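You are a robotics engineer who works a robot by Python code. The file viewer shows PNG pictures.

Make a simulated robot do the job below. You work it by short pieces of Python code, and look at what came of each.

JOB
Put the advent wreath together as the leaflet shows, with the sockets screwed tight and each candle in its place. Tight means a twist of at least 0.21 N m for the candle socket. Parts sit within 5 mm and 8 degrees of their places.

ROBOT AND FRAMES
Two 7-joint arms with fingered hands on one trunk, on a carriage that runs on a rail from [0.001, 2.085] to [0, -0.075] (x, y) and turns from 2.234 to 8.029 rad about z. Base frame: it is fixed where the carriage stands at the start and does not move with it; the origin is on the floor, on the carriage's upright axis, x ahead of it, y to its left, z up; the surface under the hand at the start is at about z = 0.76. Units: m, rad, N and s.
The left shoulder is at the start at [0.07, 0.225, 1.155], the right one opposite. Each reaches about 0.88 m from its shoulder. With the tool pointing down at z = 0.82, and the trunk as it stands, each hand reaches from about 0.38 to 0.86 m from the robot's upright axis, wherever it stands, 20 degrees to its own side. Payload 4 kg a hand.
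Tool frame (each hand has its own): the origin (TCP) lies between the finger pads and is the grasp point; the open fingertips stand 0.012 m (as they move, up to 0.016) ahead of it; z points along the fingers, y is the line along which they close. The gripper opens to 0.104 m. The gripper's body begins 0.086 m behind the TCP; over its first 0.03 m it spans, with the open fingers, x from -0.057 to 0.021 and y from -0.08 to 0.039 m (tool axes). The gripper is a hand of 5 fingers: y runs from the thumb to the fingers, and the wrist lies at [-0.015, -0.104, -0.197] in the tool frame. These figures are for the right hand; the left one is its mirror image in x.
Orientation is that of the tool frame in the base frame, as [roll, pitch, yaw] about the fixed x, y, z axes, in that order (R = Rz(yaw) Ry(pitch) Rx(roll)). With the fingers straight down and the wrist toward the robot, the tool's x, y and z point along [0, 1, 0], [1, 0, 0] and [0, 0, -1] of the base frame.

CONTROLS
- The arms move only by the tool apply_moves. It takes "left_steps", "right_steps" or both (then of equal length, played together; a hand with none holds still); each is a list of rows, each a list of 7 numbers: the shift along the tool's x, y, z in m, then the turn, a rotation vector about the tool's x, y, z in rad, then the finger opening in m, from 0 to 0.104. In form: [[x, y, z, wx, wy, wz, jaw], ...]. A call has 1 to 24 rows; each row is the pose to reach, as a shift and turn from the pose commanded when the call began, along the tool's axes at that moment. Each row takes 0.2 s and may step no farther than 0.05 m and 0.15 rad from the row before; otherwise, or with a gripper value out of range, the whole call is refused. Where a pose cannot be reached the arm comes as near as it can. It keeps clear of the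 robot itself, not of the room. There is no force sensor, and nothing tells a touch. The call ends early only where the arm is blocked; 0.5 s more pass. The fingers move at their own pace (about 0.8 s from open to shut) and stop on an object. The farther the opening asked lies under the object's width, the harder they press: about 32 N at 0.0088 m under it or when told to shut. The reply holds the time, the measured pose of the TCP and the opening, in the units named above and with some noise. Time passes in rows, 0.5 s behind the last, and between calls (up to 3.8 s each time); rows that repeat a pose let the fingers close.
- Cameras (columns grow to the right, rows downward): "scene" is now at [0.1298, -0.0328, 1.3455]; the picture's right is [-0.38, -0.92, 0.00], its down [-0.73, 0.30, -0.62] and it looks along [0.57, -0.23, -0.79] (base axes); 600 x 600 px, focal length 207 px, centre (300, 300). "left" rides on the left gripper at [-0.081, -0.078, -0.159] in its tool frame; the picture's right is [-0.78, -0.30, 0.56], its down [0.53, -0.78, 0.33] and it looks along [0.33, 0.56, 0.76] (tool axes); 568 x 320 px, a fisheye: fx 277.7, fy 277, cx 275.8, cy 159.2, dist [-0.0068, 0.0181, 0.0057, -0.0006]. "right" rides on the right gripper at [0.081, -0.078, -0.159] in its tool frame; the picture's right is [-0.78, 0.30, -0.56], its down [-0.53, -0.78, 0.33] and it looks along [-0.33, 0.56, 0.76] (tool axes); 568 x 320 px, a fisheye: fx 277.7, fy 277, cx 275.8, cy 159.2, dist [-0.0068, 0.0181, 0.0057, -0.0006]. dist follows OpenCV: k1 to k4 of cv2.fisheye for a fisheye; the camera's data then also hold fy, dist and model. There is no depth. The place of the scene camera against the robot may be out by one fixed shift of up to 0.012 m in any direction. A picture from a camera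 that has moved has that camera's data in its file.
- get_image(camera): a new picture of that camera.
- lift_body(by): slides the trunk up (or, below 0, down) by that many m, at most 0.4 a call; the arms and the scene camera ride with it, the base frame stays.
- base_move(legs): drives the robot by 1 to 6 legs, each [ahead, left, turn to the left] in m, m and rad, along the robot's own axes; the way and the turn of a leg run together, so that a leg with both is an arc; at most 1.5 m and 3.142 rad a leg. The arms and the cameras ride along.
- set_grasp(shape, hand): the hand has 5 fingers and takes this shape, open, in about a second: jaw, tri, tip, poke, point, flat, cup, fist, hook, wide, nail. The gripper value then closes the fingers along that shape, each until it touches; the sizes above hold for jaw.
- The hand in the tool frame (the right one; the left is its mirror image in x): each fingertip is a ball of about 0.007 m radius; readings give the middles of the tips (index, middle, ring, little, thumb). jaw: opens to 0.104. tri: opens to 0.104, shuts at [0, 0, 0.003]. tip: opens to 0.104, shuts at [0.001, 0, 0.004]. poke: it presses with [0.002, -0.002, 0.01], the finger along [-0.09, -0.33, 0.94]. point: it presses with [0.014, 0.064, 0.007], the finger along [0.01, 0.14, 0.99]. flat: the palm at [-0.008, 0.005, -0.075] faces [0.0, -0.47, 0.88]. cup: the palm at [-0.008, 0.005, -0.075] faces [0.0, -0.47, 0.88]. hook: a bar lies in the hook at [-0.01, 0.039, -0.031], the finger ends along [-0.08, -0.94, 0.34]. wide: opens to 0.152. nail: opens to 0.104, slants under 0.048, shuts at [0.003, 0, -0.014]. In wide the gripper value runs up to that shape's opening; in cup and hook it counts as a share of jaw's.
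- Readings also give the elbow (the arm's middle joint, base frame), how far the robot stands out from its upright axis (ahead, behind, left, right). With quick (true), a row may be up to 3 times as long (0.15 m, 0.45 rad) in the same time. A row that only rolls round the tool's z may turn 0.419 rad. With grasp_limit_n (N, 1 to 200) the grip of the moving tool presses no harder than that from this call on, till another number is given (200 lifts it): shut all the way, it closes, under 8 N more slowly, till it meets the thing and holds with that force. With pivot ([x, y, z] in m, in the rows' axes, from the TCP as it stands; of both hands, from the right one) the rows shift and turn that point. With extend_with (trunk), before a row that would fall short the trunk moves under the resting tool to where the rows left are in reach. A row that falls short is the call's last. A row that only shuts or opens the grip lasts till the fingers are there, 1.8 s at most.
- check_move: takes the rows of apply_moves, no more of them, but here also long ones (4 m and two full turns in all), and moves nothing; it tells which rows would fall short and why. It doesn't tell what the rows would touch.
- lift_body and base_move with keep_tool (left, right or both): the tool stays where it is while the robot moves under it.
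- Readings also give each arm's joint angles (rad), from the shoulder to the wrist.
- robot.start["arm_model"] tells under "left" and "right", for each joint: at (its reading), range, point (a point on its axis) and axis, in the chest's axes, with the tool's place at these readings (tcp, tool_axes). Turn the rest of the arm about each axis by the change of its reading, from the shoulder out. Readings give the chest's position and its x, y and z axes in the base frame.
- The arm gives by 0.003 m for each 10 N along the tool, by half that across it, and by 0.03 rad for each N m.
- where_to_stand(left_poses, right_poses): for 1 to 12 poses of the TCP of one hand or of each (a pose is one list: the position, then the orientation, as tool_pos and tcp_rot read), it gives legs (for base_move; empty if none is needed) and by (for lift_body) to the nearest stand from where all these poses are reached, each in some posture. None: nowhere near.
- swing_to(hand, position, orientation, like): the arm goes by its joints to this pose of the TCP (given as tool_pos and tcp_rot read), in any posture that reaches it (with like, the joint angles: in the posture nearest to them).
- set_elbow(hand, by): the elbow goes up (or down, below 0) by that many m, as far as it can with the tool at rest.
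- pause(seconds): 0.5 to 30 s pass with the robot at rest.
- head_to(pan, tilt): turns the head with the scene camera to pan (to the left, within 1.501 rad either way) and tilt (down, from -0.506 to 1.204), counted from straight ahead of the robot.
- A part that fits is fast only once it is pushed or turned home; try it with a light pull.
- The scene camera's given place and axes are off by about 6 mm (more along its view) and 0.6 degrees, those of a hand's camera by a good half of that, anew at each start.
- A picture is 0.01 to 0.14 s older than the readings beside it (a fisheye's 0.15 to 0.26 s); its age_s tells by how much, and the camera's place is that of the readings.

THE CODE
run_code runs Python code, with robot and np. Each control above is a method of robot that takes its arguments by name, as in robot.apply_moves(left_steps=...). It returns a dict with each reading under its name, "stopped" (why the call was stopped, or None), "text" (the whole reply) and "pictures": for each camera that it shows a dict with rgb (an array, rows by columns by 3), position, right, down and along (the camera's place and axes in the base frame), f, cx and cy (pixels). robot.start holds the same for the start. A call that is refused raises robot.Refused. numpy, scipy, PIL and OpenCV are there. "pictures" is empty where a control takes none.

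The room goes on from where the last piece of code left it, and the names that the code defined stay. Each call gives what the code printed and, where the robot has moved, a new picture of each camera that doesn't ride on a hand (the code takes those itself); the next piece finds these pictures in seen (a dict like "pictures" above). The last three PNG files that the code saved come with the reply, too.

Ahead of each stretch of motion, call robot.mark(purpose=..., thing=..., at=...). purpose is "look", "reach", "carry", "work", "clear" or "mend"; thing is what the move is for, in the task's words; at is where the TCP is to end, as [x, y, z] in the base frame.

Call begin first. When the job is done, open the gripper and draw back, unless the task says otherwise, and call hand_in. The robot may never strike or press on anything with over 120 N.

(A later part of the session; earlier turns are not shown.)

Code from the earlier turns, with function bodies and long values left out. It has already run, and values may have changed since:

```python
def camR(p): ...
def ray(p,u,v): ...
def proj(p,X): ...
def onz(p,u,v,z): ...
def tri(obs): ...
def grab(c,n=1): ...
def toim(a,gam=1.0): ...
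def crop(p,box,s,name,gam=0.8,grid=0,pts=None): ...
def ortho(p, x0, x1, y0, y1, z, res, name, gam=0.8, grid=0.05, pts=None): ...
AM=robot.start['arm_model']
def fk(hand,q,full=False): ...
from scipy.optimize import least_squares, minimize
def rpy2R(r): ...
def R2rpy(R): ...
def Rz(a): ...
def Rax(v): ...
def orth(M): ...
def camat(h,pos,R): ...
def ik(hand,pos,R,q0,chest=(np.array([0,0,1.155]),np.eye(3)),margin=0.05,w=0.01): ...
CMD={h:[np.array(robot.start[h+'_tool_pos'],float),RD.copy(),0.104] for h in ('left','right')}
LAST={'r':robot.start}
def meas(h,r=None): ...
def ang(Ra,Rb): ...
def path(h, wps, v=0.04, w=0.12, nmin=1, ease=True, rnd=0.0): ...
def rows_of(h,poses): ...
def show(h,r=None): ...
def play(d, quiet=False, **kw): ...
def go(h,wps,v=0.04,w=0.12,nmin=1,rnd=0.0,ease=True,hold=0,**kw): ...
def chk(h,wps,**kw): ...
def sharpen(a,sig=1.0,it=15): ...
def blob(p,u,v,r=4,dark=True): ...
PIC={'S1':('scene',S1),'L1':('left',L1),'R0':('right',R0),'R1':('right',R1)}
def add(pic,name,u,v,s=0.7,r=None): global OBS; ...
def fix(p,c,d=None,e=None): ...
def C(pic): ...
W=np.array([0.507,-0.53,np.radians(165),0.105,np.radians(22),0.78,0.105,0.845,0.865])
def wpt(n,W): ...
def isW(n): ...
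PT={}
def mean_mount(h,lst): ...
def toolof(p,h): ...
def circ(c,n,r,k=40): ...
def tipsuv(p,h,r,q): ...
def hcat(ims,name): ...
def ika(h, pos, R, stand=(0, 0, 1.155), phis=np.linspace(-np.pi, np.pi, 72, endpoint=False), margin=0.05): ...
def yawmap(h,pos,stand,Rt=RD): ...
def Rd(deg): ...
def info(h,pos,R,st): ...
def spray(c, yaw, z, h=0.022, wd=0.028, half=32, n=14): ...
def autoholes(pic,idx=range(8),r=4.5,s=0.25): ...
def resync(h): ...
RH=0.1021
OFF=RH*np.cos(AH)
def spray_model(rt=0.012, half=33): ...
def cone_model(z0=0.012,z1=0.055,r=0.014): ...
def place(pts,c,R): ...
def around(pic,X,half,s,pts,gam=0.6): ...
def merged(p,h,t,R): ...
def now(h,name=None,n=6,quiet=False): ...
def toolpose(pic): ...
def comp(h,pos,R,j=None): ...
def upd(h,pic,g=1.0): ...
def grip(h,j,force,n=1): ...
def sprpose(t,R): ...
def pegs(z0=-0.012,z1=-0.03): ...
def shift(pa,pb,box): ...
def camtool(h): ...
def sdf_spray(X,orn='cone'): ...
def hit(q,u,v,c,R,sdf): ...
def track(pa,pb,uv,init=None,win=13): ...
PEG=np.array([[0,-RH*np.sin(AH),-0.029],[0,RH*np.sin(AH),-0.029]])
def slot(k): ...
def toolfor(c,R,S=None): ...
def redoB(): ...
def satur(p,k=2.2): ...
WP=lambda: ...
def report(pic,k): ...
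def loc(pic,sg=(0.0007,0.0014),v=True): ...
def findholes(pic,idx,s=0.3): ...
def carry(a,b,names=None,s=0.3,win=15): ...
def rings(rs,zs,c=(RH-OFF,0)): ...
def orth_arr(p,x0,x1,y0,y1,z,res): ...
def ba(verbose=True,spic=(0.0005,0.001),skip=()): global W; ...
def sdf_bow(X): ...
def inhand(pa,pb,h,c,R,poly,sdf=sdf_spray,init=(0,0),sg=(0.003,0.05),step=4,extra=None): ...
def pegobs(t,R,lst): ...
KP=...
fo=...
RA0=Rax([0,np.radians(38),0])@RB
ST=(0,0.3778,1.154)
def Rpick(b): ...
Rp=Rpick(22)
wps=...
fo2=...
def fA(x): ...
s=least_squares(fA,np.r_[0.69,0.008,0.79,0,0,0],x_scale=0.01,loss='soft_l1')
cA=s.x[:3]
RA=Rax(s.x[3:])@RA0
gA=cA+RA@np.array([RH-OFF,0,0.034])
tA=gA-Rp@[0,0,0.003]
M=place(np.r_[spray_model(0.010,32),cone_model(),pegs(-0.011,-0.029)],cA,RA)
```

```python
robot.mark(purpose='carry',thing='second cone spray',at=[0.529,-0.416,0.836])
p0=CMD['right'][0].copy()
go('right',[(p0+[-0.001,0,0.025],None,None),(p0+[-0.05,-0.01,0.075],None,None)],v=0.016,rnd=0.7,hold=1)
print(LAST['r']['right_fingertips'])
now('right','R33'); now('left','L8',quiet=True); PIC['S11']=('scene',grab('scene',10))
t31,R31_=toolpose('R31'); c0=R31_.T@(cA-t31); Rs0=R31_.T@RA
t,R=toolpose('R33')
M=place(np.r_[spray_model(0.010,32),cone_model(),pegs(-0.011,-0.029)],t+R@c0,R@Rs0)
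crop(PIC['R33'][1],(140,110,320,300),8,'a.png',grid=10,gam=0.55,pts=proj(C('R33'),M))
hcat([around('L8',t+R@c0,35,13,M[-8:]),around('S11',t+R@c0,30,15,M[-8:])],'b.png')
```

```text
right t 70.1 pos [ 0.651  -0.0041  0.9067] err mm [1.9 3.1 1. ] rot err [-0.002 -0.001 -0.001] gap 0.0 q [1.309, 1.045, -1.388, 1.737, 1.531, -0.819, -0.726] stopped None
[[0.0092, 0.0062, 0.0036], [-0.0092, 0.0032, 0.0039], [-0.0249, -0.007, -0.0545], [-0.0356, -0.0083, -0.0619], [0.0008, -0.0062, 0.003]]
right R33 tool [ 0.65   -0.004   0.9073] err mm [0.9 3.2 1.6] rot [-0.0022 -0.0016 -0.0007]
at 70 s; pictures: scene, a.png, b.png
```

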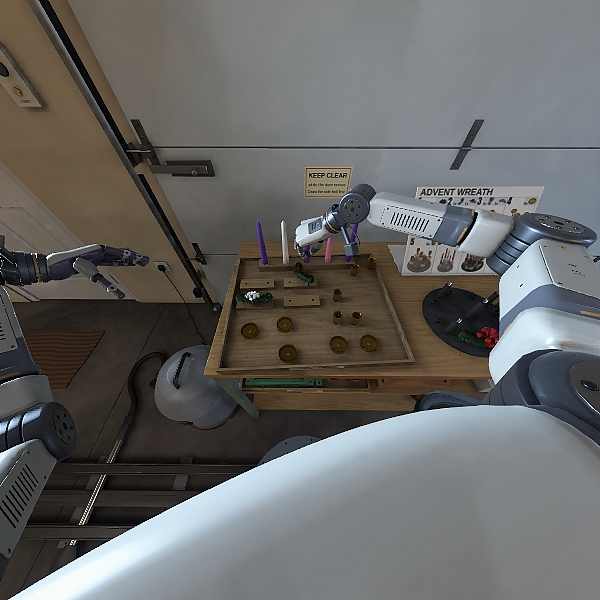

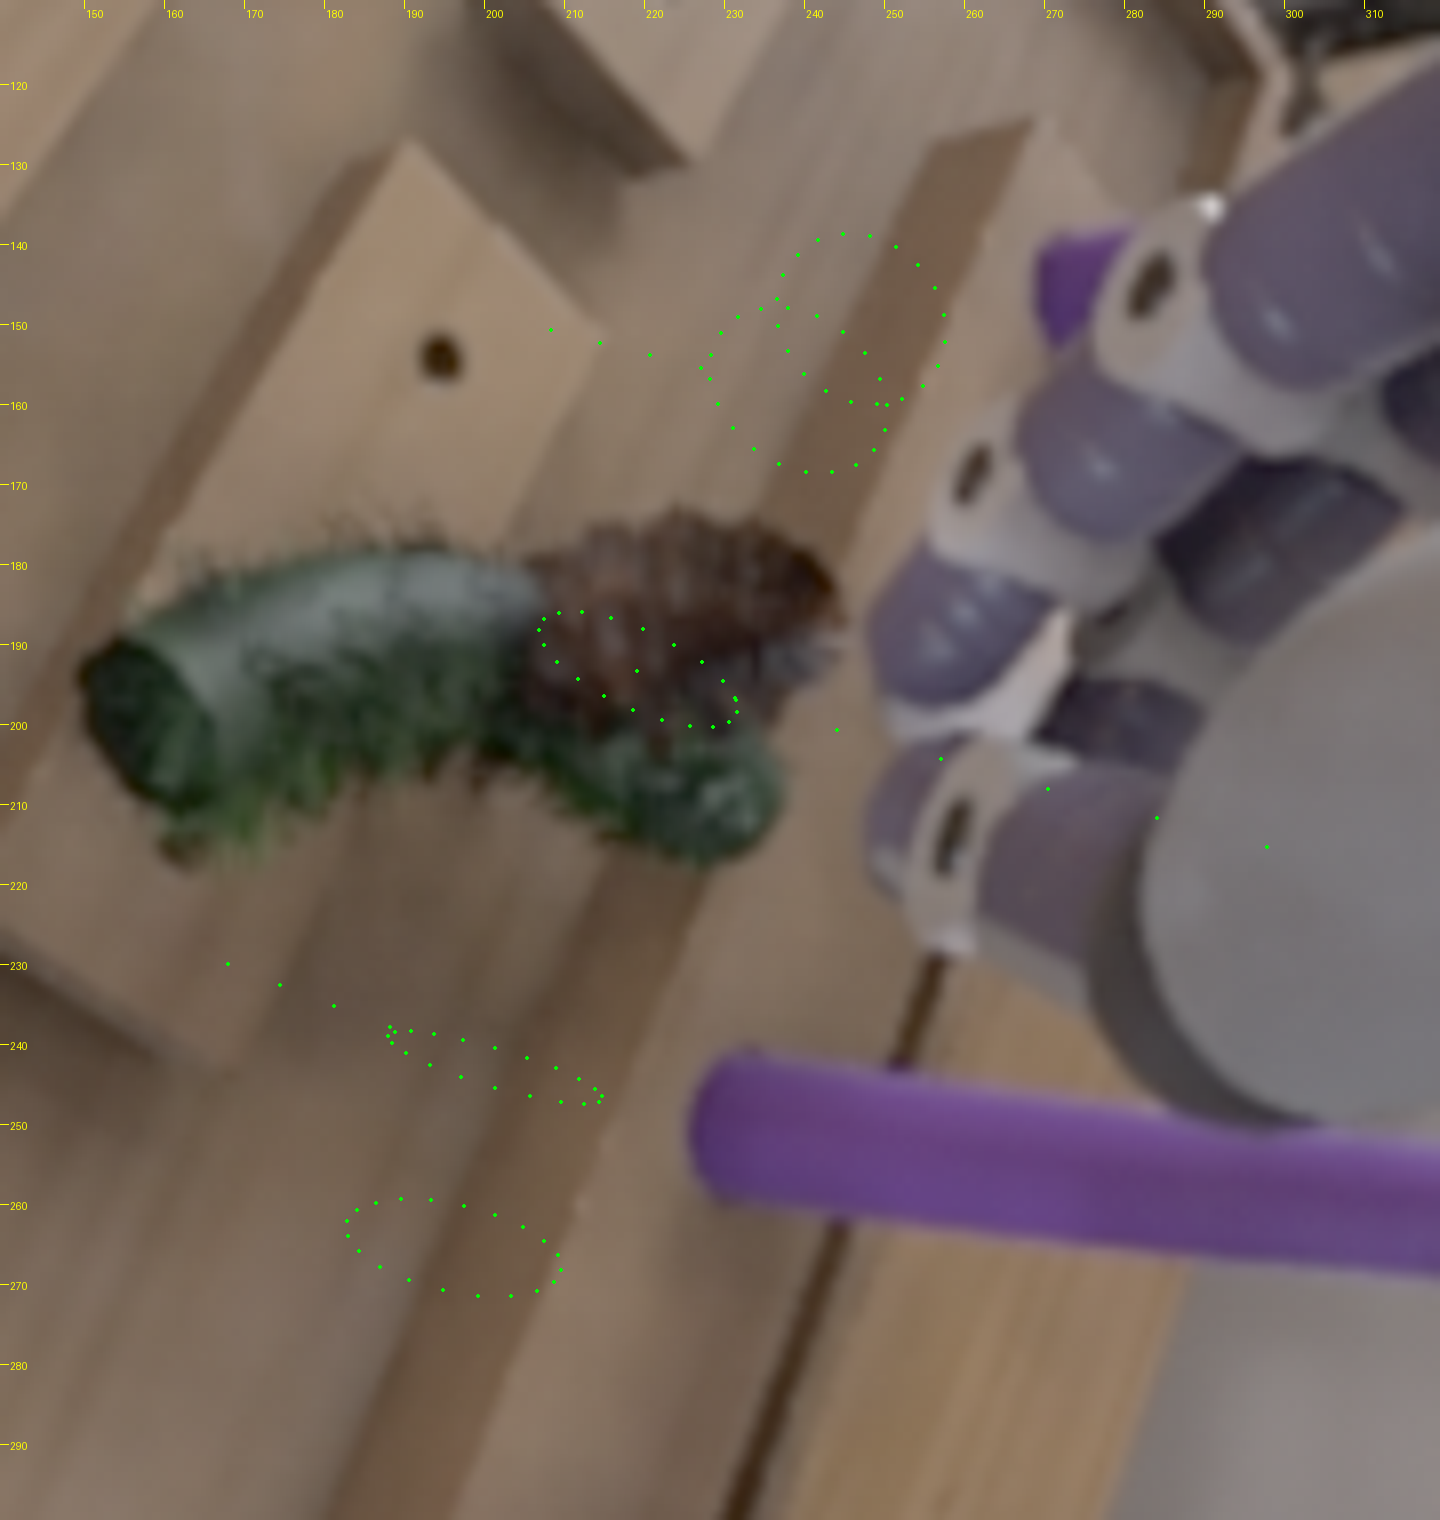

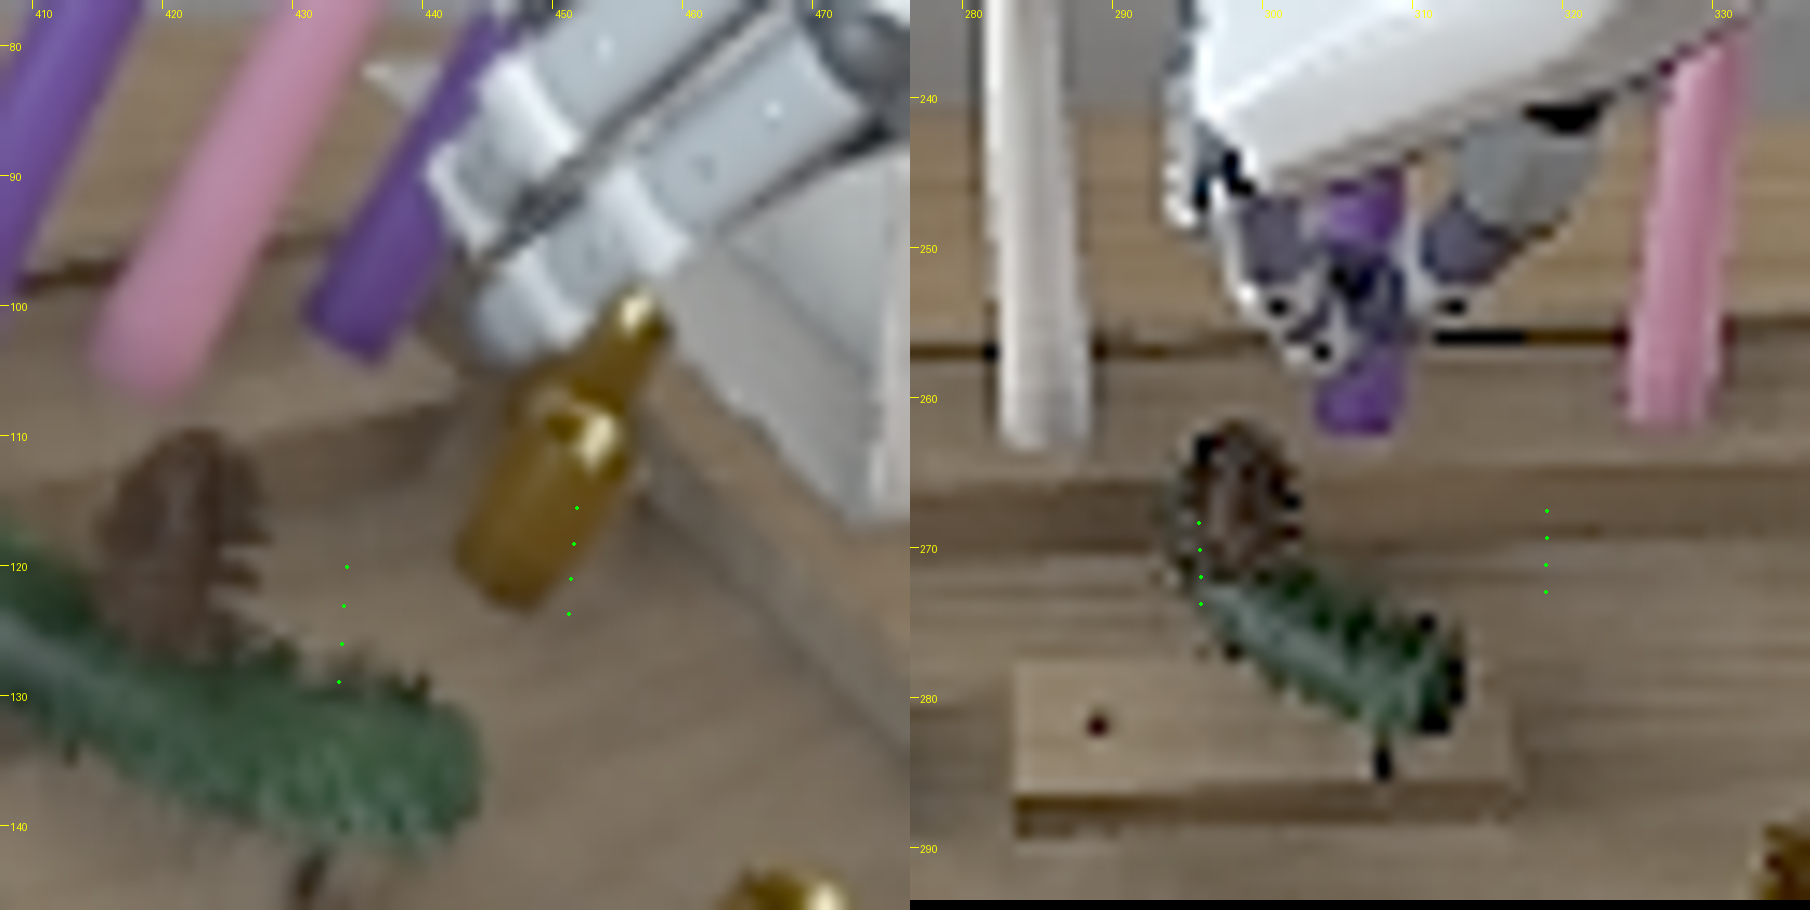

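```python
add('R33','bA0',194.5,154,0.25,r=5); add('R33','kA3',190.8,127,0.7); add('R33','kA0',215.5,151,0.7); loc('R33')
now('left','L8',n=16,quiet=True); PIC['S11']=('scene',grab('scene',16))
crop(PIC['R33'][1],(120,130,280,270),10,'a.png',grid=10,gam=0.5)
crop(PIC['L8'][1],(375,90,465,170),16,'b.png',grid=10,gam=0.6)
crop(PIC['S11'][1],(270,245,335,310),20,'c.png',grid=5,gam=0.6)
```

```text
R33 PD [ 0.4 -0.6  0.1  0.7  0.4  0.2] res [[0.1, -0.1], [0.3, -0.3], [-0.6, 0.1]]
at 70 s; pictures: a.png, b.png, c.png
```

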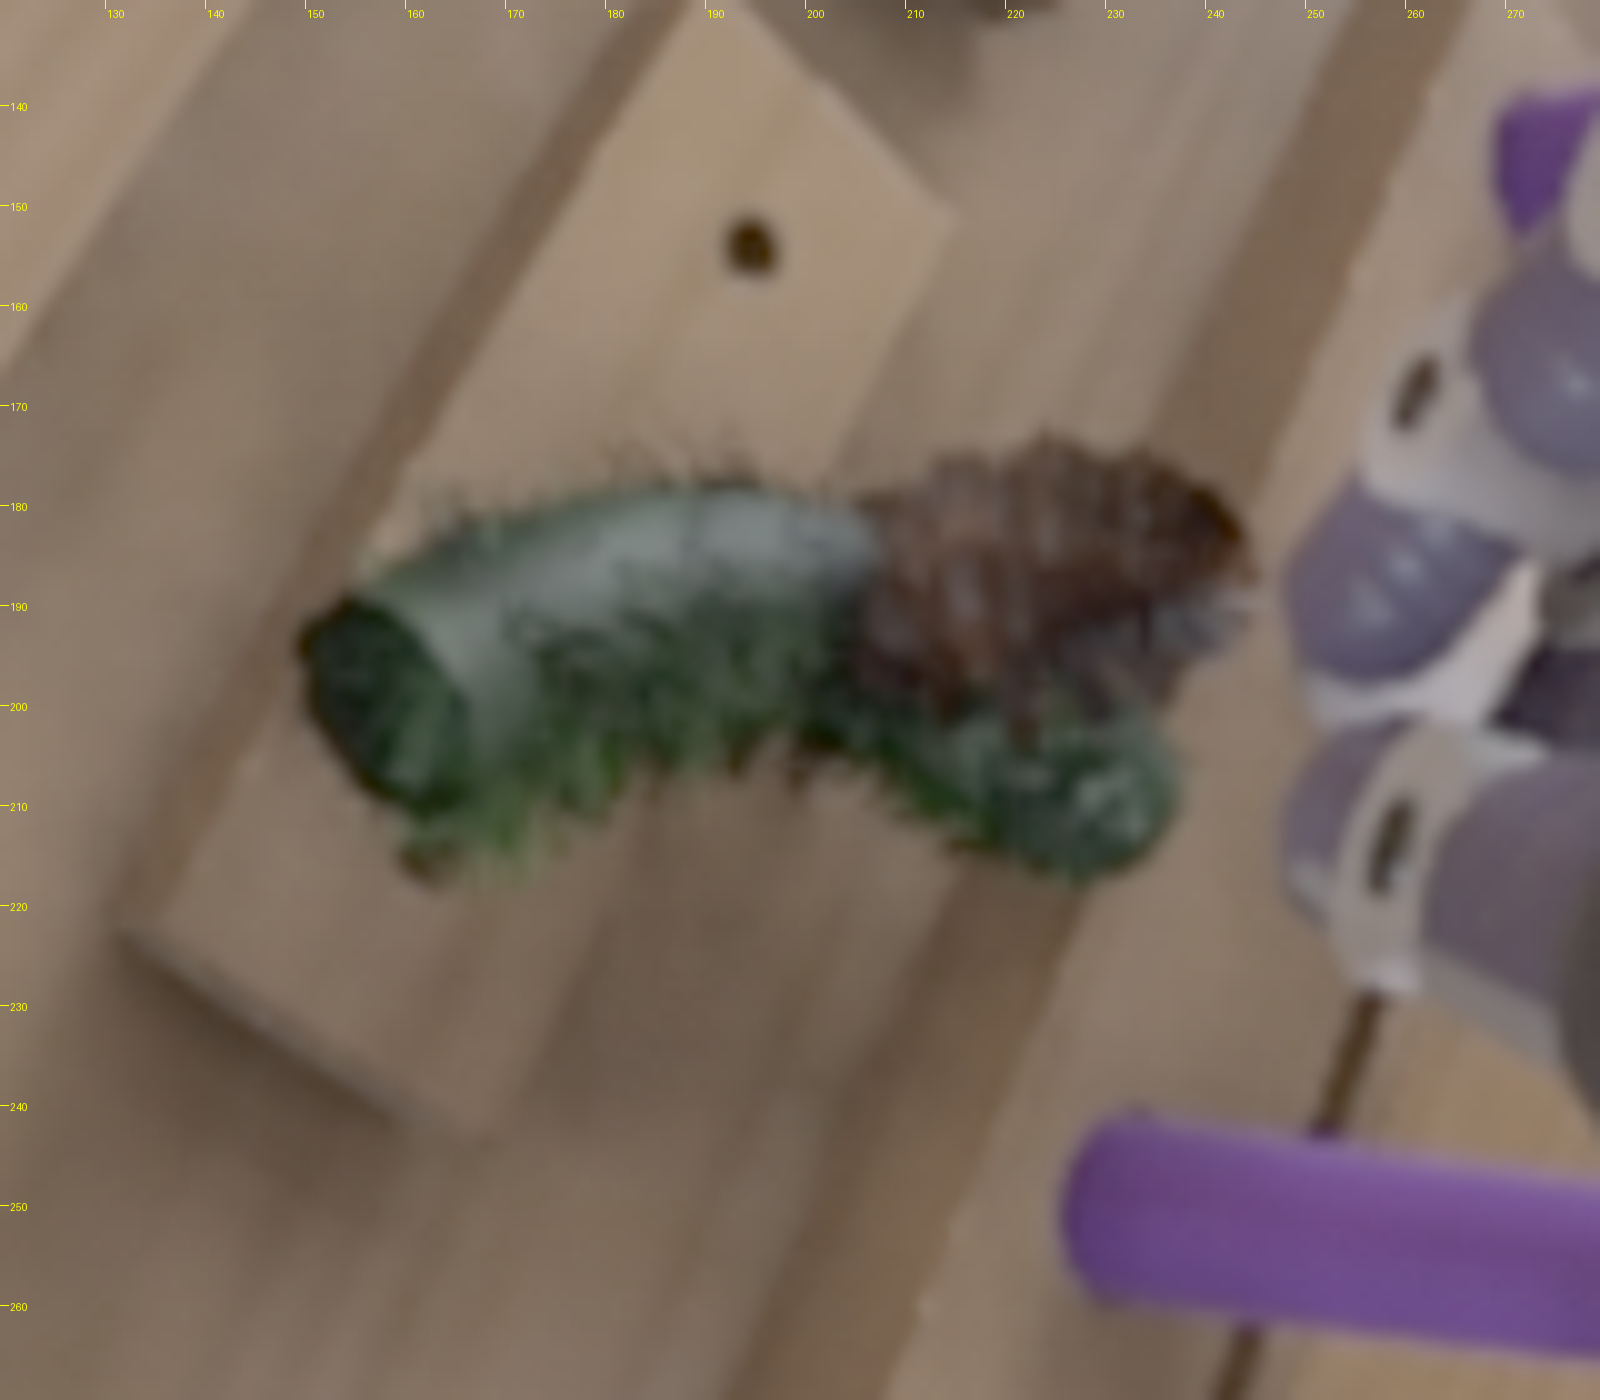

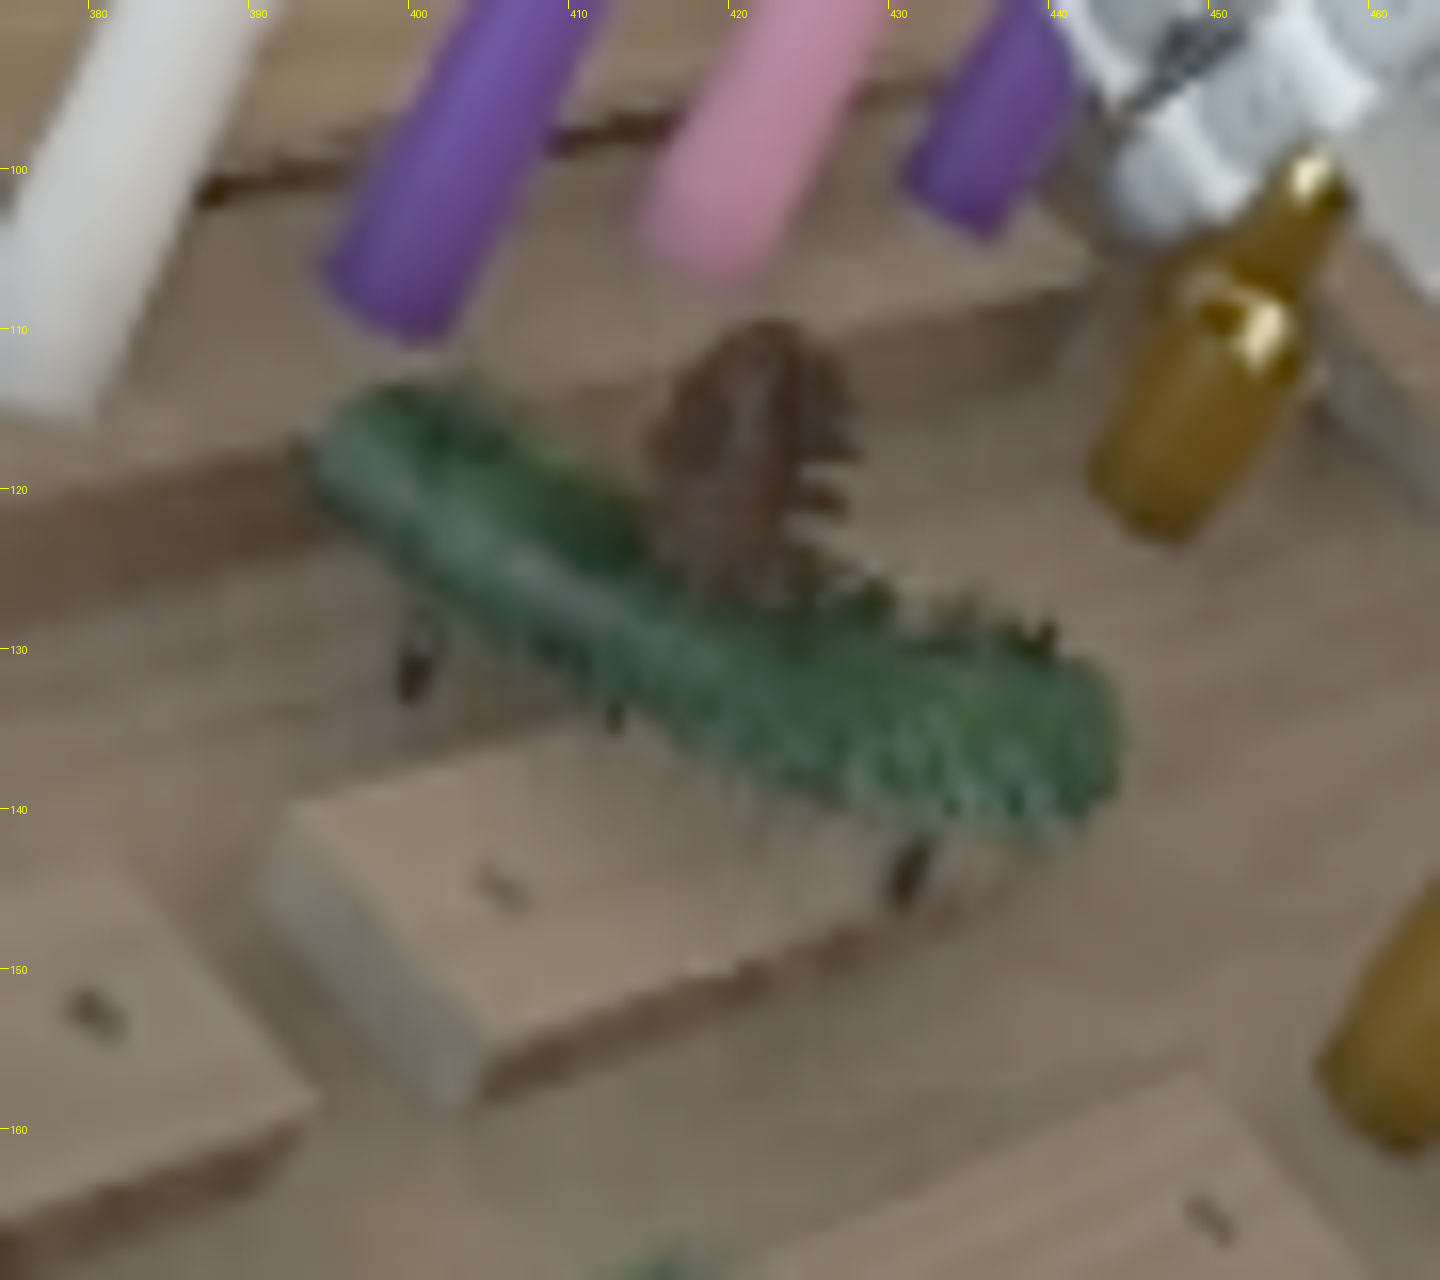

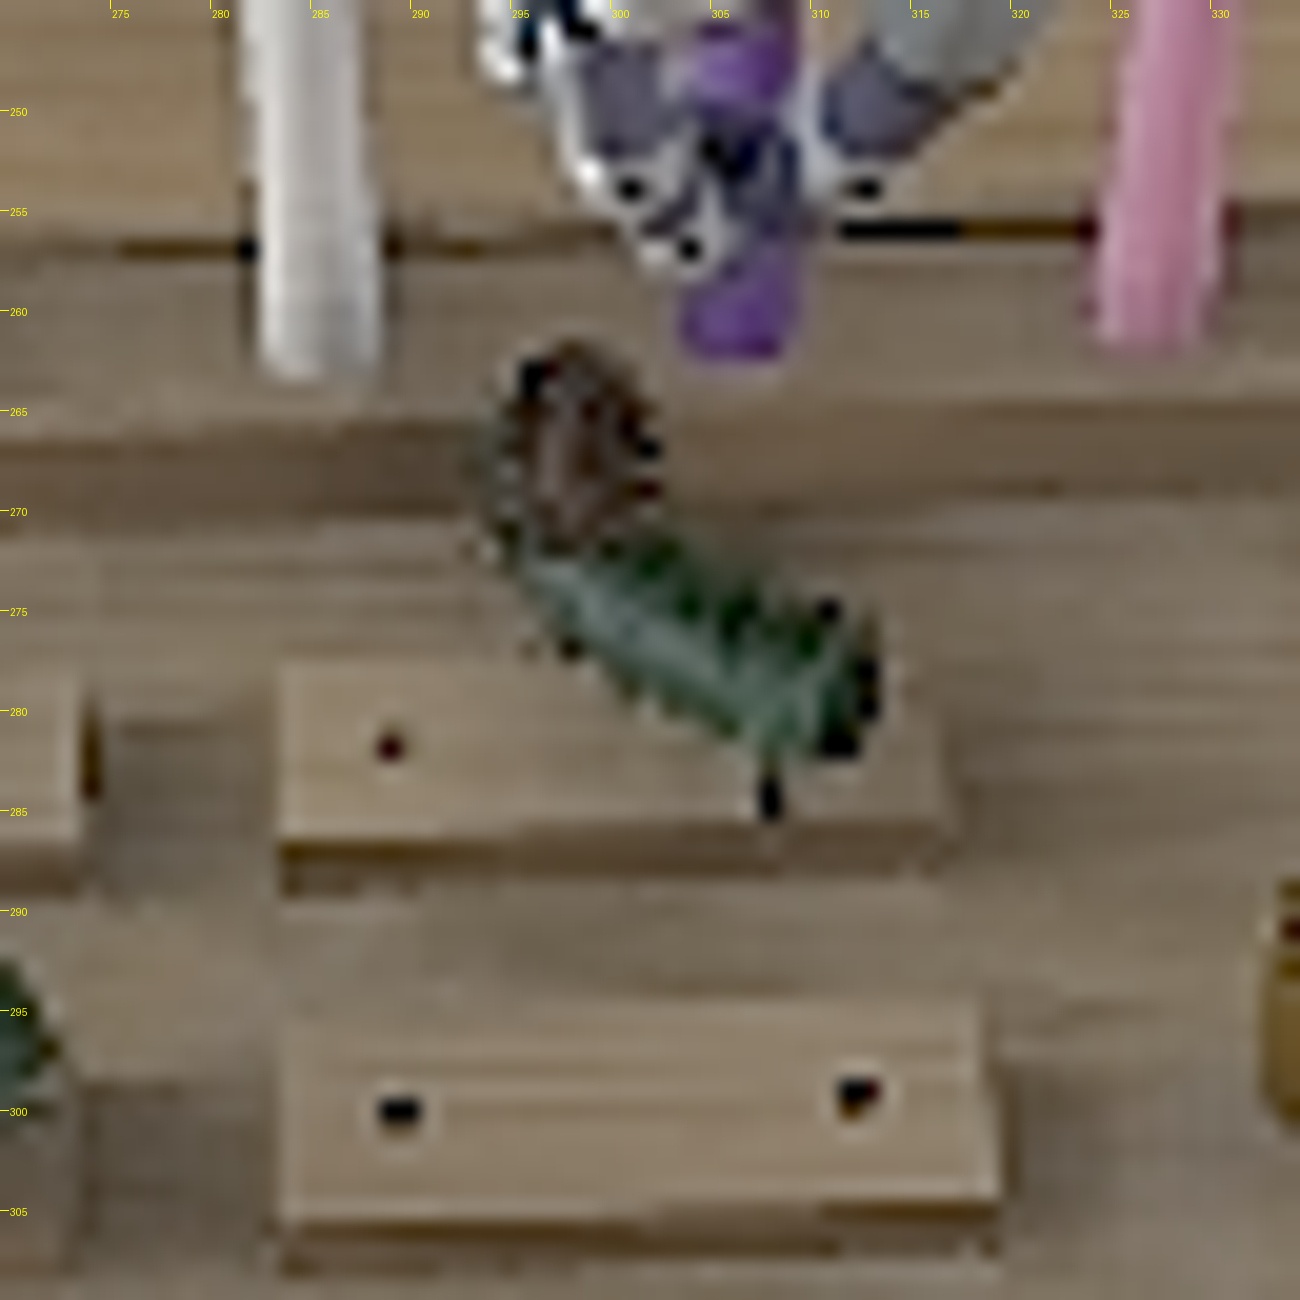

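```python
for k in ('L8',): 
    add(k,'bA0',405.6,145,0.4,r=3); add(k,'bC1',380.3,153,0.4,r=3.2); add(k,'bB1',450.2,165.8,0.5); loc(k)
add('S11','bA0',289,281.8,0.4); add('S11','bB0',289.5,300,0.4); add('S11','bB1',312.3,299.1,0.4); loc('S11')
KP['tL']=PEG[0]; KP['tR']=PEG[1]
fo3=[('R33','eR',158,200,1.2),('R33','eL',228,209,2),('R33','tip',243,184,1.5),('R33','base',209,192,2.5),('R33','tR',161.5,215.5,1),
('L8','eL',398,118,1.5),('L8','eR',441,135,1.5),('L8','tip',423,110,1),('L8','base',420,126,1.5),('L8','tL',400.3,132.8,0.5),('L8','tR',431,145.7,0.5),
('S11','eR',312,279,1),('S11','tip',298,262,1),('S11','tR',308,285,0.6)]
RA0=Rz(np.radians(128))
def fA(x): return np.concatenate([(proj(C(k),x[:3]+Rax(x[3:])@RA0@KP[n])-[u,v])/s for k,n,u,v,s in fo3])
s=least_squares(fA,np.r_[0.66,0.008,0.80,0,0,0],x_scale=0.01,loss='soft_l1'); cA=s.x[:3]; RA=Rax(s.x[3:])@RA0
print(cA,RA,np.degrees(np.arccos(RA[2,2])),np.degrees(np.arctan2(RA[1,0],RA[0,0])),s.fun.round(1))
print({n:(cA+RA@v).round(4).tolist() for n,v in KP.items()})
M=place(np.r_[spray_model(0.010,32),cone_model(),pegs(-0.011,-0.029)],cA,RA)
hcat([around('R33',cA+[0,0,0.01],60,7,M),around('L8',cA+[0,0,0.01],30,14,M)],'b.png')
```

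```text
L8 PD [ 0.1 -0.1 -0.1  0.2  0.4 -0.1] res [[-0.3, -0.1], [0.2, -0.0], [0.2, 0.1]]
S11 PD [ 0.   0.2 -0.  -0.4  0.1  0. ] res [[0.1, -0.2], [-0.0, 0.2], [-0.0, 0.2]]
[0.6624 0.0126 0.807 ] [[-0.511  -0.8476  0.1428]
 [ 0.8539 -0.4815  0.1978]
 [-0.0989  0.223   0.9698]] 14.12049088746326 120.90126547668619 [  0.5   0.6   0.3   0.5  -0.4   0.6   1.   -1.2 -10.5 -19.8  -0.7   0.    0.8   0.5   0.2   1.1  -0.4  -0.9  -0.2  -0.3  -0.1  -1.2  -0.2   0.6  -0.9   0.5
   1.   -0.2]
{'eL': [0.7133, 0.0317, 0.7956], 'eR': [0.6203, -0.0211, 0.8201], 'tip': [0.6659, 0.029, 0.8557], 'base': [0.6609, 0.0221, 0.8218], 'pL': [0.6914, 0.0263, 0.7752], 'pR': [0.6266, -0.0106, 0.7923], 'tL': [0.6907, 0.0253, 0.7704], 'tR': [0.6259, -0.0116, 0.7874]}
at 70 s; pictures: b.png
```

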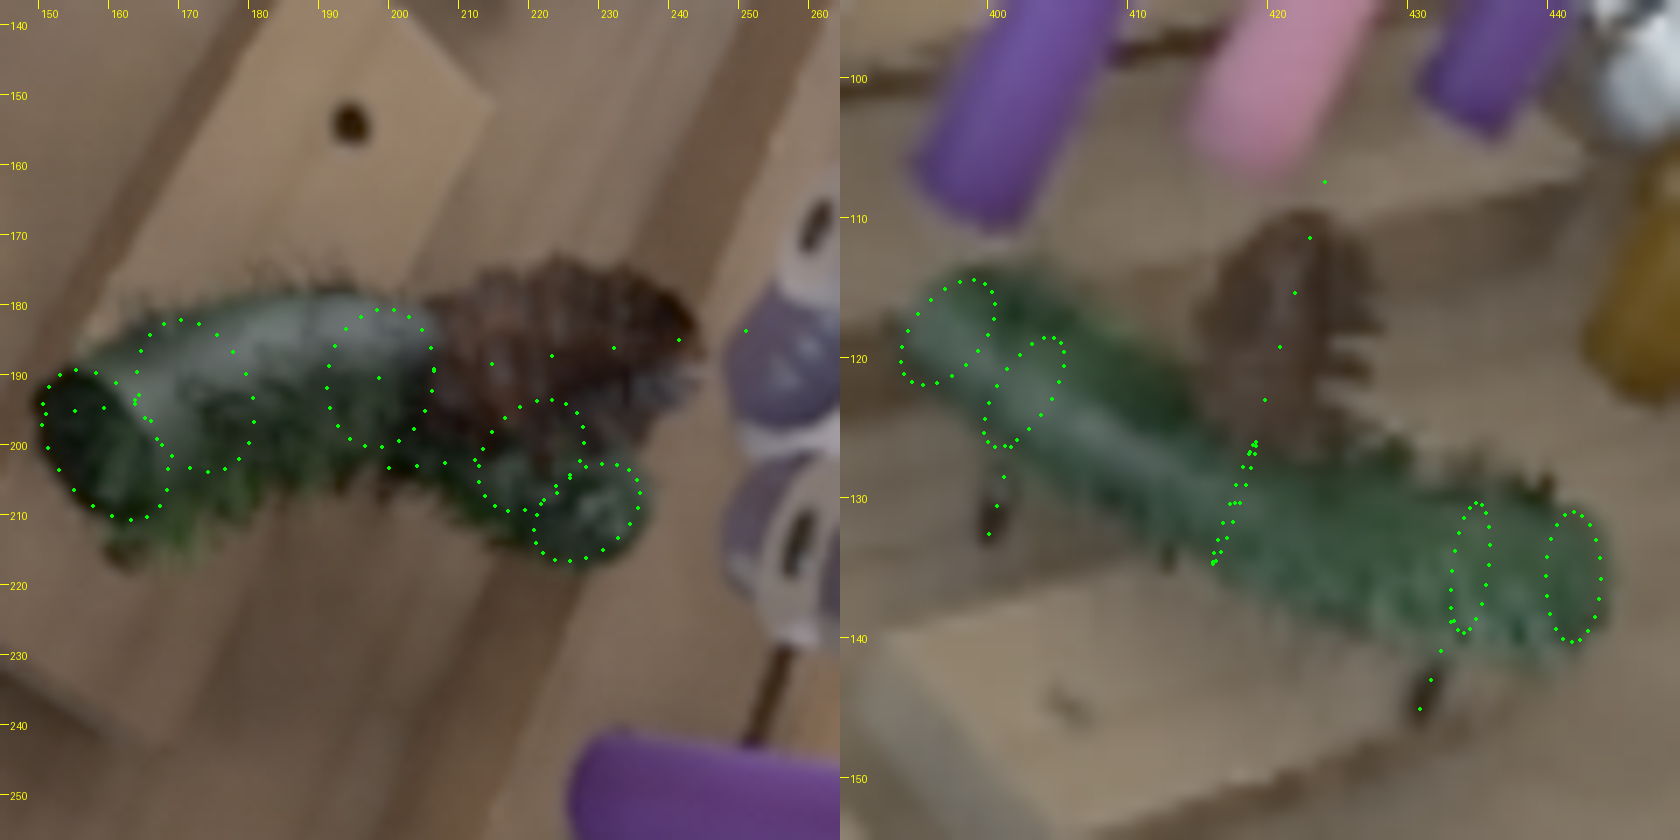

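```python
fo3=[o for o in fo3 if not(o[0]=='R33' and o[1]=='tR')]
s=least_squares(fA,np.r_[0.66,0.008,0.80,0,0,0],x_scale=0.01,loss='soft_l1'); cA=s.x[:3]; RA=Rax(s.x[3:])@RA0
mid=cA+RA@np.array([RH-OFF,0,0]); print(cA,mid,np.degrees(np.arctan2(RA[1,0],RA[0,0])),RA[:,2])
CAND=np.array([PT['w%d'%i] for i in range(5)])
# rough hand model: spheres (x,y,z,r) in the right tool frame
HS=np.array([[0.09,-0.088,-0.168,0.03],[0.06,-0.085,-0.17,0.015],[0.03,-0.085,-0.17,0.015],[-0.015,-0.104,-0.197,0.05],[-0.015,-0.07,-0.155,0.04],[-0.015,-0.035,-0.115,0.04],
 [0.008,0.028,-0.075,0.014],[-0.012,0.028,-0.08,0.014],[-0.03,0.025,-0.08,0.014],[-0.046,0.02,-0.085,0.013],[-0.045,-0.02,-0.11,0.015],[0,-0.04,-0.065,0.022],
 [0.008,0.046,-0.033,0.01],[-0.009,0.046,-0.033,0.01],[-0.025,0.018,-0.04,0.009],[-0.04,0.015,-0.05,0.009],[0.008,0.033,0.003,0.008],[-0.009,0.033,0.003,0.008],[0,-0.033,0.003,0.009],[0,-0.04,-0.02,0.012]])
def clear(t,R,rods,rr=0.011,mirror=False):
    H=HS.copy()
    if mirror: H[:,0]*=-1
    X=t+H[:,:3]@R.T; out=[]
    for c in rods:
        d=np.sqrt(((X[:,:2]-c[:2])**2).sum(1)+np.maximum(X[:,2]-c[2],0)**2)-H[:,3]-rr; out.append((round(d.min()*1000),int(d.argmin())))
    return out
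yawA=np.degrees(np.arctan2(RA[1,0],RA[0,0]))-180
for b in (0,5,10):
    Rp=Rax([0,-np.radians(b),0])@Rd(yawA); tA=mid-Rp@[0.001,0,0.003]
    S_={'c':Rp.T@(cA-tA),'R':Rp.T@RA}; t,R=toolfor(*slot(0),S_)
    print(b,clear(tA,Rp,CAND),'up in tool',S_['R'][:,2],info('right',tA,Rp,ST),'place',info('right',t,R,ST),info('right',t+[0,0,0.1],R,ST),clear(t,R,[wpt(n,W) for n in ('p0','p1','pc')],0.009))
Rp=Rax([0,-np.radians(4),0])@Rd(yawA); tA=mid-Rp@[0.001,0,0.003]
S_={'c':Rp.T@(cA-tA),'R':Rp.T@RA}; t,R=toolfor(*slot(0),S_)
wps=[comp('right',(0.605,0.0,0.92),Rax([0,-0.25,0])@Rd(40),0.03),comp('right',(0.61,0.012,0.915),Rax([0,-0.1,0])@Rd(-40),0.055),comp('right',tA+[-0.004,0,0.07],Rp,0.056)]
chk('right',wps+[comp('right',tA,Rp),comp('right',tA+[-0.03,0,0.1],Rp),comp('right',t+[0,0.05,0.12],R),comp('right',t,R)],rnd=1.0)
```

```text
[0.6617 0.0129 0.8074] [0.658  0.0193 0.8068] 120.47927127232099 [0.1546 0.1753 0.9723]
0 [(7, 0), (42, 0), (38, 12), (71, 12), (140, 13)] up in tool [ 0.2221 -0.0727 -0.9723] 40/0.43  place 81/0.55  99/0.44  [(48, 16), (5, 15), (35, 12)]
5 [(22, 0), (52, 0), (42, 12), (73, 12), (141, 13)] up in tool [ 0.2947 -0.03   -0.9551] 42/0.42  place 79/0.51  80/0.40  [(48, 16), (4, 15), (36, 12)]
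10 [(37, 0), (63, 0), (45, 12), (75, 12), (143, 13)] up in tool [ 0.3656  0.0118 -0.9307] 36/0.42  place 73/0.48  78/0.36  [(49, 16), (3, 9), (38, 12)]
right hand would fall short: row 20, 21, 22, 23, 24 (row 20: joint 7 at its end (1 is at the shoulder); short by 0.007 m and 0.576 rad; another posture of the arm reaches the last pose; with extend_with the robot looks for a place from which the rows are in reach)
right fingertips at the last pose, as now bent (base frame): [[0.534, -0.426, 0.8], [0.517, -0.419, 0.795], [0.488, -0.404, 0.847], [0.476, -0.4, 0.851], [0.529, -0.413, 0.799]]
at 70 s; pictures: scene
```

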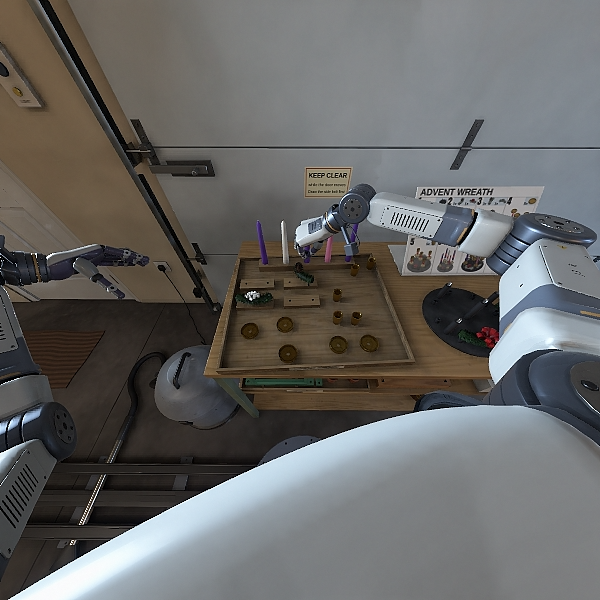

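```python
Rp=Rax([0,-np.radians(6),0])@Rd(yawA)
midg=cA+RA@np.array([RH*np.cos(0.075)-OFF,-RH*np.sin(0.075),0])
Rp=Rz(-0.06)@Rp; tA=midg-Rp@[0,0,0.003]
S_={'c':Rp.T@(cA-tA),'R':Rp.T@RA}; t,R=toolfor(*slot(0),S_)
print(clear(tA,Rp,CAND),clear(t,R,[wpt(n,W) for n in ('p0','p1','pc')],0.009),S_['R'][:,2],place(np.array([KP['tip'],KP['base']]),S_['c'],S_['R']))
def fam(h,pos,R,st,k=4):
    Q,E=ika(h,pos,R,st); lo,hi=np.array(AM[h]['range']).T
    for q,e in list(zip(Q,E))[::k]: print('  ',q.round(2),'elbow',e.round(2),'m',np.minimum(q-lo,hi-q).min().round(2))
print('now',LAST['r']['right_joint angles'])
print('pick'); fam('right',tA,Rp,ST,3)
print('place'); fam('right',t,R,ST,4)
```

```text
[(10, 0), (46, 0), (37, 12), (72, 12), (142, 13)] [(42, 16), (7, 9), (36, 12)] [ 0.3043 -0.0347 -0.9519] [[ 0.0082 -0.0016 -0.0479]
 [-0.0024 -0.0004 -0.0146]]
now [1.309, 1.045, -1.388, 1.737, 1.531, -0.819, -0.726]
pick
   [ 1.76  0.2  -2.46  1.31  1.52 -1.34  2.61] elbow [ 0.48 -0.11  1.2 ] m 0.11
   [ 1.65  0.31 -2.22  1.31  1.32 -1.5   2.58] elbow [ 0.49 -0.14  1.17] m 0.35
   [ 1.51  0.38 -1.96  1.31  1.11 -1.66  2.52] elbow [ 0.49 -0.17  1.13] m 0.35
   [ 1.34  0.42 -1.68  1.31  0.89 -1.79  2.43] elbow [ 0.48 -0.18  1.08] m 0.21
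   [ 1.17  0.42 -1.4   1.31  0.66 -1.91  2.31] elbow [ 0.47 -0.19  1.03] m 0.1
   [ 0.65 -0.05 -0.28  1.31 -0.62 -1.92  1.53] elbow [ 0.35 -0.08  0.9 ] m 0.08
   [ 0.63 -0.21 -0.07  1.31 -0.86 -1.81  1.4 ] elbow [ 0.32 -0.04  0.9 ] m 0.2
   [ 1.76  0.2  -2.46  1.31 -1.62  1.34 -0.54] elbow [ 0.48 -0.11  1.2 ] m 0.11
   [ 1.65  0.31 -2.22  1.31 -1.82  1.5  -0.56] elbow [ 0.49 -0.14  1.17] m 0.35
   [ 1.51  0.38 -1.96  1.31 -2.03  1.66 -0.62] elbow [ 0.49 -0.17  1.13] m 0.35
   [ 1.34  0.42 -1.68  1.31 -2.25  1.79 -0.71] elbow [ 0.48 -0.18  1.08] m 0.21
   [ 1.17  0.42 -1.4   1.31 -2.49  1.91 -0.83] elbow [ 0.47 -0.19  1.03] m 0.1
   [ 0.65 -0.05 -0.28  1.31  2.52  1.92 -1.61] elbow [ 0.35 -0.08  0.9 ] m 0.08
   [ 0.63 -0.21 -0.07  1.31  2.28  1.81 -1.74] elbow [ 0.32 -0.04  0.9 ] m 0.2
place
   [-0.71  1.52  0.2   1.96  0.83 -1.59  2.89] elbow [ 0.28 -0.5   1.13] m 0.11
   [-0.45  1.24  0.15  1.96  0.62 -1.79  2.67] elbow [ 0.24 -0.49  1.05] m 0.22
   [-0.32  0.97  0.24  1.96  0.36 -1.93  2.39] elbow [ 0.21 -0.46  0.97] m 0.08
   [ 0.79 -0.27  1.33  1.96 -1.08 -1.18  0.87] elbow [ 0.34 -0.03  0.92] m 0.13
   [ 1.08 -0.3   1.62  1.96 -1.2  -0.91  0.73] elbow [ 0.39 -0.    1.  ] m 0.1
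   [ 1.36 -0.24  1.9   1.96 -1.28 -0.63  0.59] elbow [ 0.43 -0.    1.08] m 0.16
   [ 1.62 -0.12  2.16  1.96 -1.31 -0.34  0.42] elbow [ 0.46 -0.04  1.16] m 0.28
   [ 1.84  0.06  2.37  1.96 -0.73 -0.07 -0.35] elbow [ 0.47 -0.09  1.23] m 0.19
   [-0.71  1.52  0.2   1.96 -2.31  1.59 -0.25] elbow [ 0.28 -0.5   1.13] m 0.42
   [-0.45  1.24  0.15  1.96 -2.52  1.79 -0.48] elbow [ 0.24 -0.49  1.05] m 0.22
   [-0.32  0.97  0.24  1.96 -2.79  1.93 -0.75] elbow [ 0.21 -0.46  0.97] m 0.08
   [ 0.86 -0.28  1.4   1.96  2.03  1.12 -2.31] elbow [ 0.36 -0.02  0.94] m 0.12
   [ 1.15 -0.29  1.69  1.96  1.92  0.84 -2.45] elbow [0.4  0.   1.02] m 0.11
   [ 1.43 -0.22  1.97  1.96  1.85  0.56 -2.59] elbow [ 0.44 -0.01  1.1 ] m 0.18
   [ 1.68 -0.08  2.21  1.96  1.85  0.27 -2.79] elbow [ 0.46 -0.05  1.18] m 0.21
   [ 1.93  0.17  2.46  1.96 -2.09  0.11  0.91] elbow [ 0.47 -0.13  1.26] m 0.1
   [-0.84  2.35 -0.32  1.96  1.23 -0.82 -2.92] elbow [ 0.41 -0.34  1.3 ] m 0.09
   [-0.87  2.42 -0.35  1.96 -1.89  0.75  0.26] elbow [ 0.42 -0.32  1.3 ] m 0.14
   [-0.75  2.15 -0.24  1.96 -1.99  1.03  0.12] elbow [ 0.38 -0.4   1.27] m 0.4
   [-0.63  1.88 -0.14  1.96 -2.11  1.29 -0.03] elbow [ 0.34 -0.46  1.22] m 0.52
   [-0.21  1.6  -0.35  1.96 -2.27  1.53 -0.2 ] elbow [ 0.29 -0.49  1.15] m 0.47
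at 70 s; pictures: none, as the robot has not moved
```

```python
Rp=Rz(-0.06)@Rax([0,-np.radians(9),0])@Rd(yawA); tA=midg-Rp@[0,0,0.003]
S_={'c':Rp.T@(cA-tA),'R':Rp.T@RA}; t,R=toolfor(*slot(0),S_)
print(clear(tA,Rp,CAND),clear(t,R,[wpt(n,W) for n in ('p0','p1','pc')],0.009),S_['R'][:,2])
wps=[comp('right',(0.605,0.0,0.92),Rax([0,-0.25,0])@Rd(40),0.03),comp('right',(0.61,0.012,0.915),Rax([0,-0.15,0])@Rd(-40),0.055),comp('right',tA-Rp@[0,0,0.07],Rp,0.056)]
def chkl(h,wps):
    ps=[(np.array(w[0]),w[1],w[2] if len(w)>2 and w[2] is not None else 0.05) for w in wps]
    r=robot.check_move(**{h+'_steps':rows_of(h,ps)}); print(r['text'].split('\n')[0]); return r
base=wps+[comp('right',tA,Rp),comp('right',tA+[-0.03,0,0.1],Rp)]
r=chkl('right',base); print([k for k in r])
for yw in (-59,-30,0):
    chkl('right',base+[comp('right',(0.56,-0.2,0.93),Rd(yw)),comp('right',t+[0,0.02,0.12],Rd(yw)),comp('right',t+[0,0,0.11],R),comp('right',t,R)])
def fkb(h,q,st=None):
    st=st or ST; p,R=fk(h,q); return Rz(st[1])@p+[0,st[0],st[2]],Rz(st[1])@R
def near(h,pos,R,like,st=None):
    Q,E=ika(h,pos,R,st or ST,phis=np.linspace(-np.pi,np.pi,360,endpoint=False)); i=np.abs(Q-like).sum(1).argmin(); return Q[i]
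qa=near('right',tA+[-0.06,-0.02,0.12],Rp,[1.6,0.35,-2.1,1.5,1.3,-1.5,2.58]); qb=near('right',t+[0,0.02,0.12],R,[-0.45,1.24,0.15,1.96,0.62,-1.79,2.67])
print(qa,qb)
for a in np.linspace(0,1,9):
    p,RR=fkb('right',qa+(qb-qa)*a); print(p,RR[:,2].round(2))
```

```text
[(19, 0), (52, 0), (39, 12), (73, 12), (143, 13)] [(42, 16), (6, 9), (37, 12)] [ 0.3469 -0.0096 -0.9378]
every row is in reach
['stopped', 'text', 'every row is in reach', 'right fingertips at the last pose, as now bent (base frame)', 'pictures']
right hand would fall short: row 8, 9 (row 8: joint 7 at its end (1 is at the shoulder); short by 0.003 m and 0.681 rad; another posture of the arm reaches the last pose; with extend_with the robot looks for a place from which the rows are in reach)
right hand would fall short: row 8, 9 (row 8: joint 7 at its end (1 is at the shoulder); short by 0.003 m and 0.681 rad; another posture of the arm reaches the last pose; with extend_with the robot looks for a place from which the rows are in reach)
right hand would fall short: row 8, 9 (row 8: joint 7 at its end (1 is at the shoulder); short by 0.004 m and 0.681 rad; another posture of the arm reaches the last pose; with extend_with the robot looks for a place from which the rows are in reach)
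[ 1.8761  0.4719 -2.1027  1.7311  1.3525 -1.7487  2.7166] [-0.9363  1.4519  0.8108  2.1279  0.8799 -1.9563  2.7526]
[0.6043 0.0028 0.928 ] [ 0.16 -0.01 -0.99]
[0.5463 0.0311 0.8634] [-0.07  0.2  -0.98]
[0.5166 0.0192 0.8264] [-0.17  0.38 -0.91]
[ 0.5094 -0.0341  0.7985] [-0.16  0.49 -0.86]
[ 0.5089 -0.1222  0.7796] [-0.06  0.5  -0.86]
[ 0.506  -0.2273  0.7815] [ 0.05  0.41 -0.91]
[ 0.5043 -0.3234  0.8124] [ 0.16  0.23 -0.96]
[ 0.5131 -0.3856  0.8656] [ 0.25  0.05 -0.97]
[ 0.5352 -0.4     0.9213] [ 0.33 -0.1  -0.94]
at 70 s; pictures: scene
```

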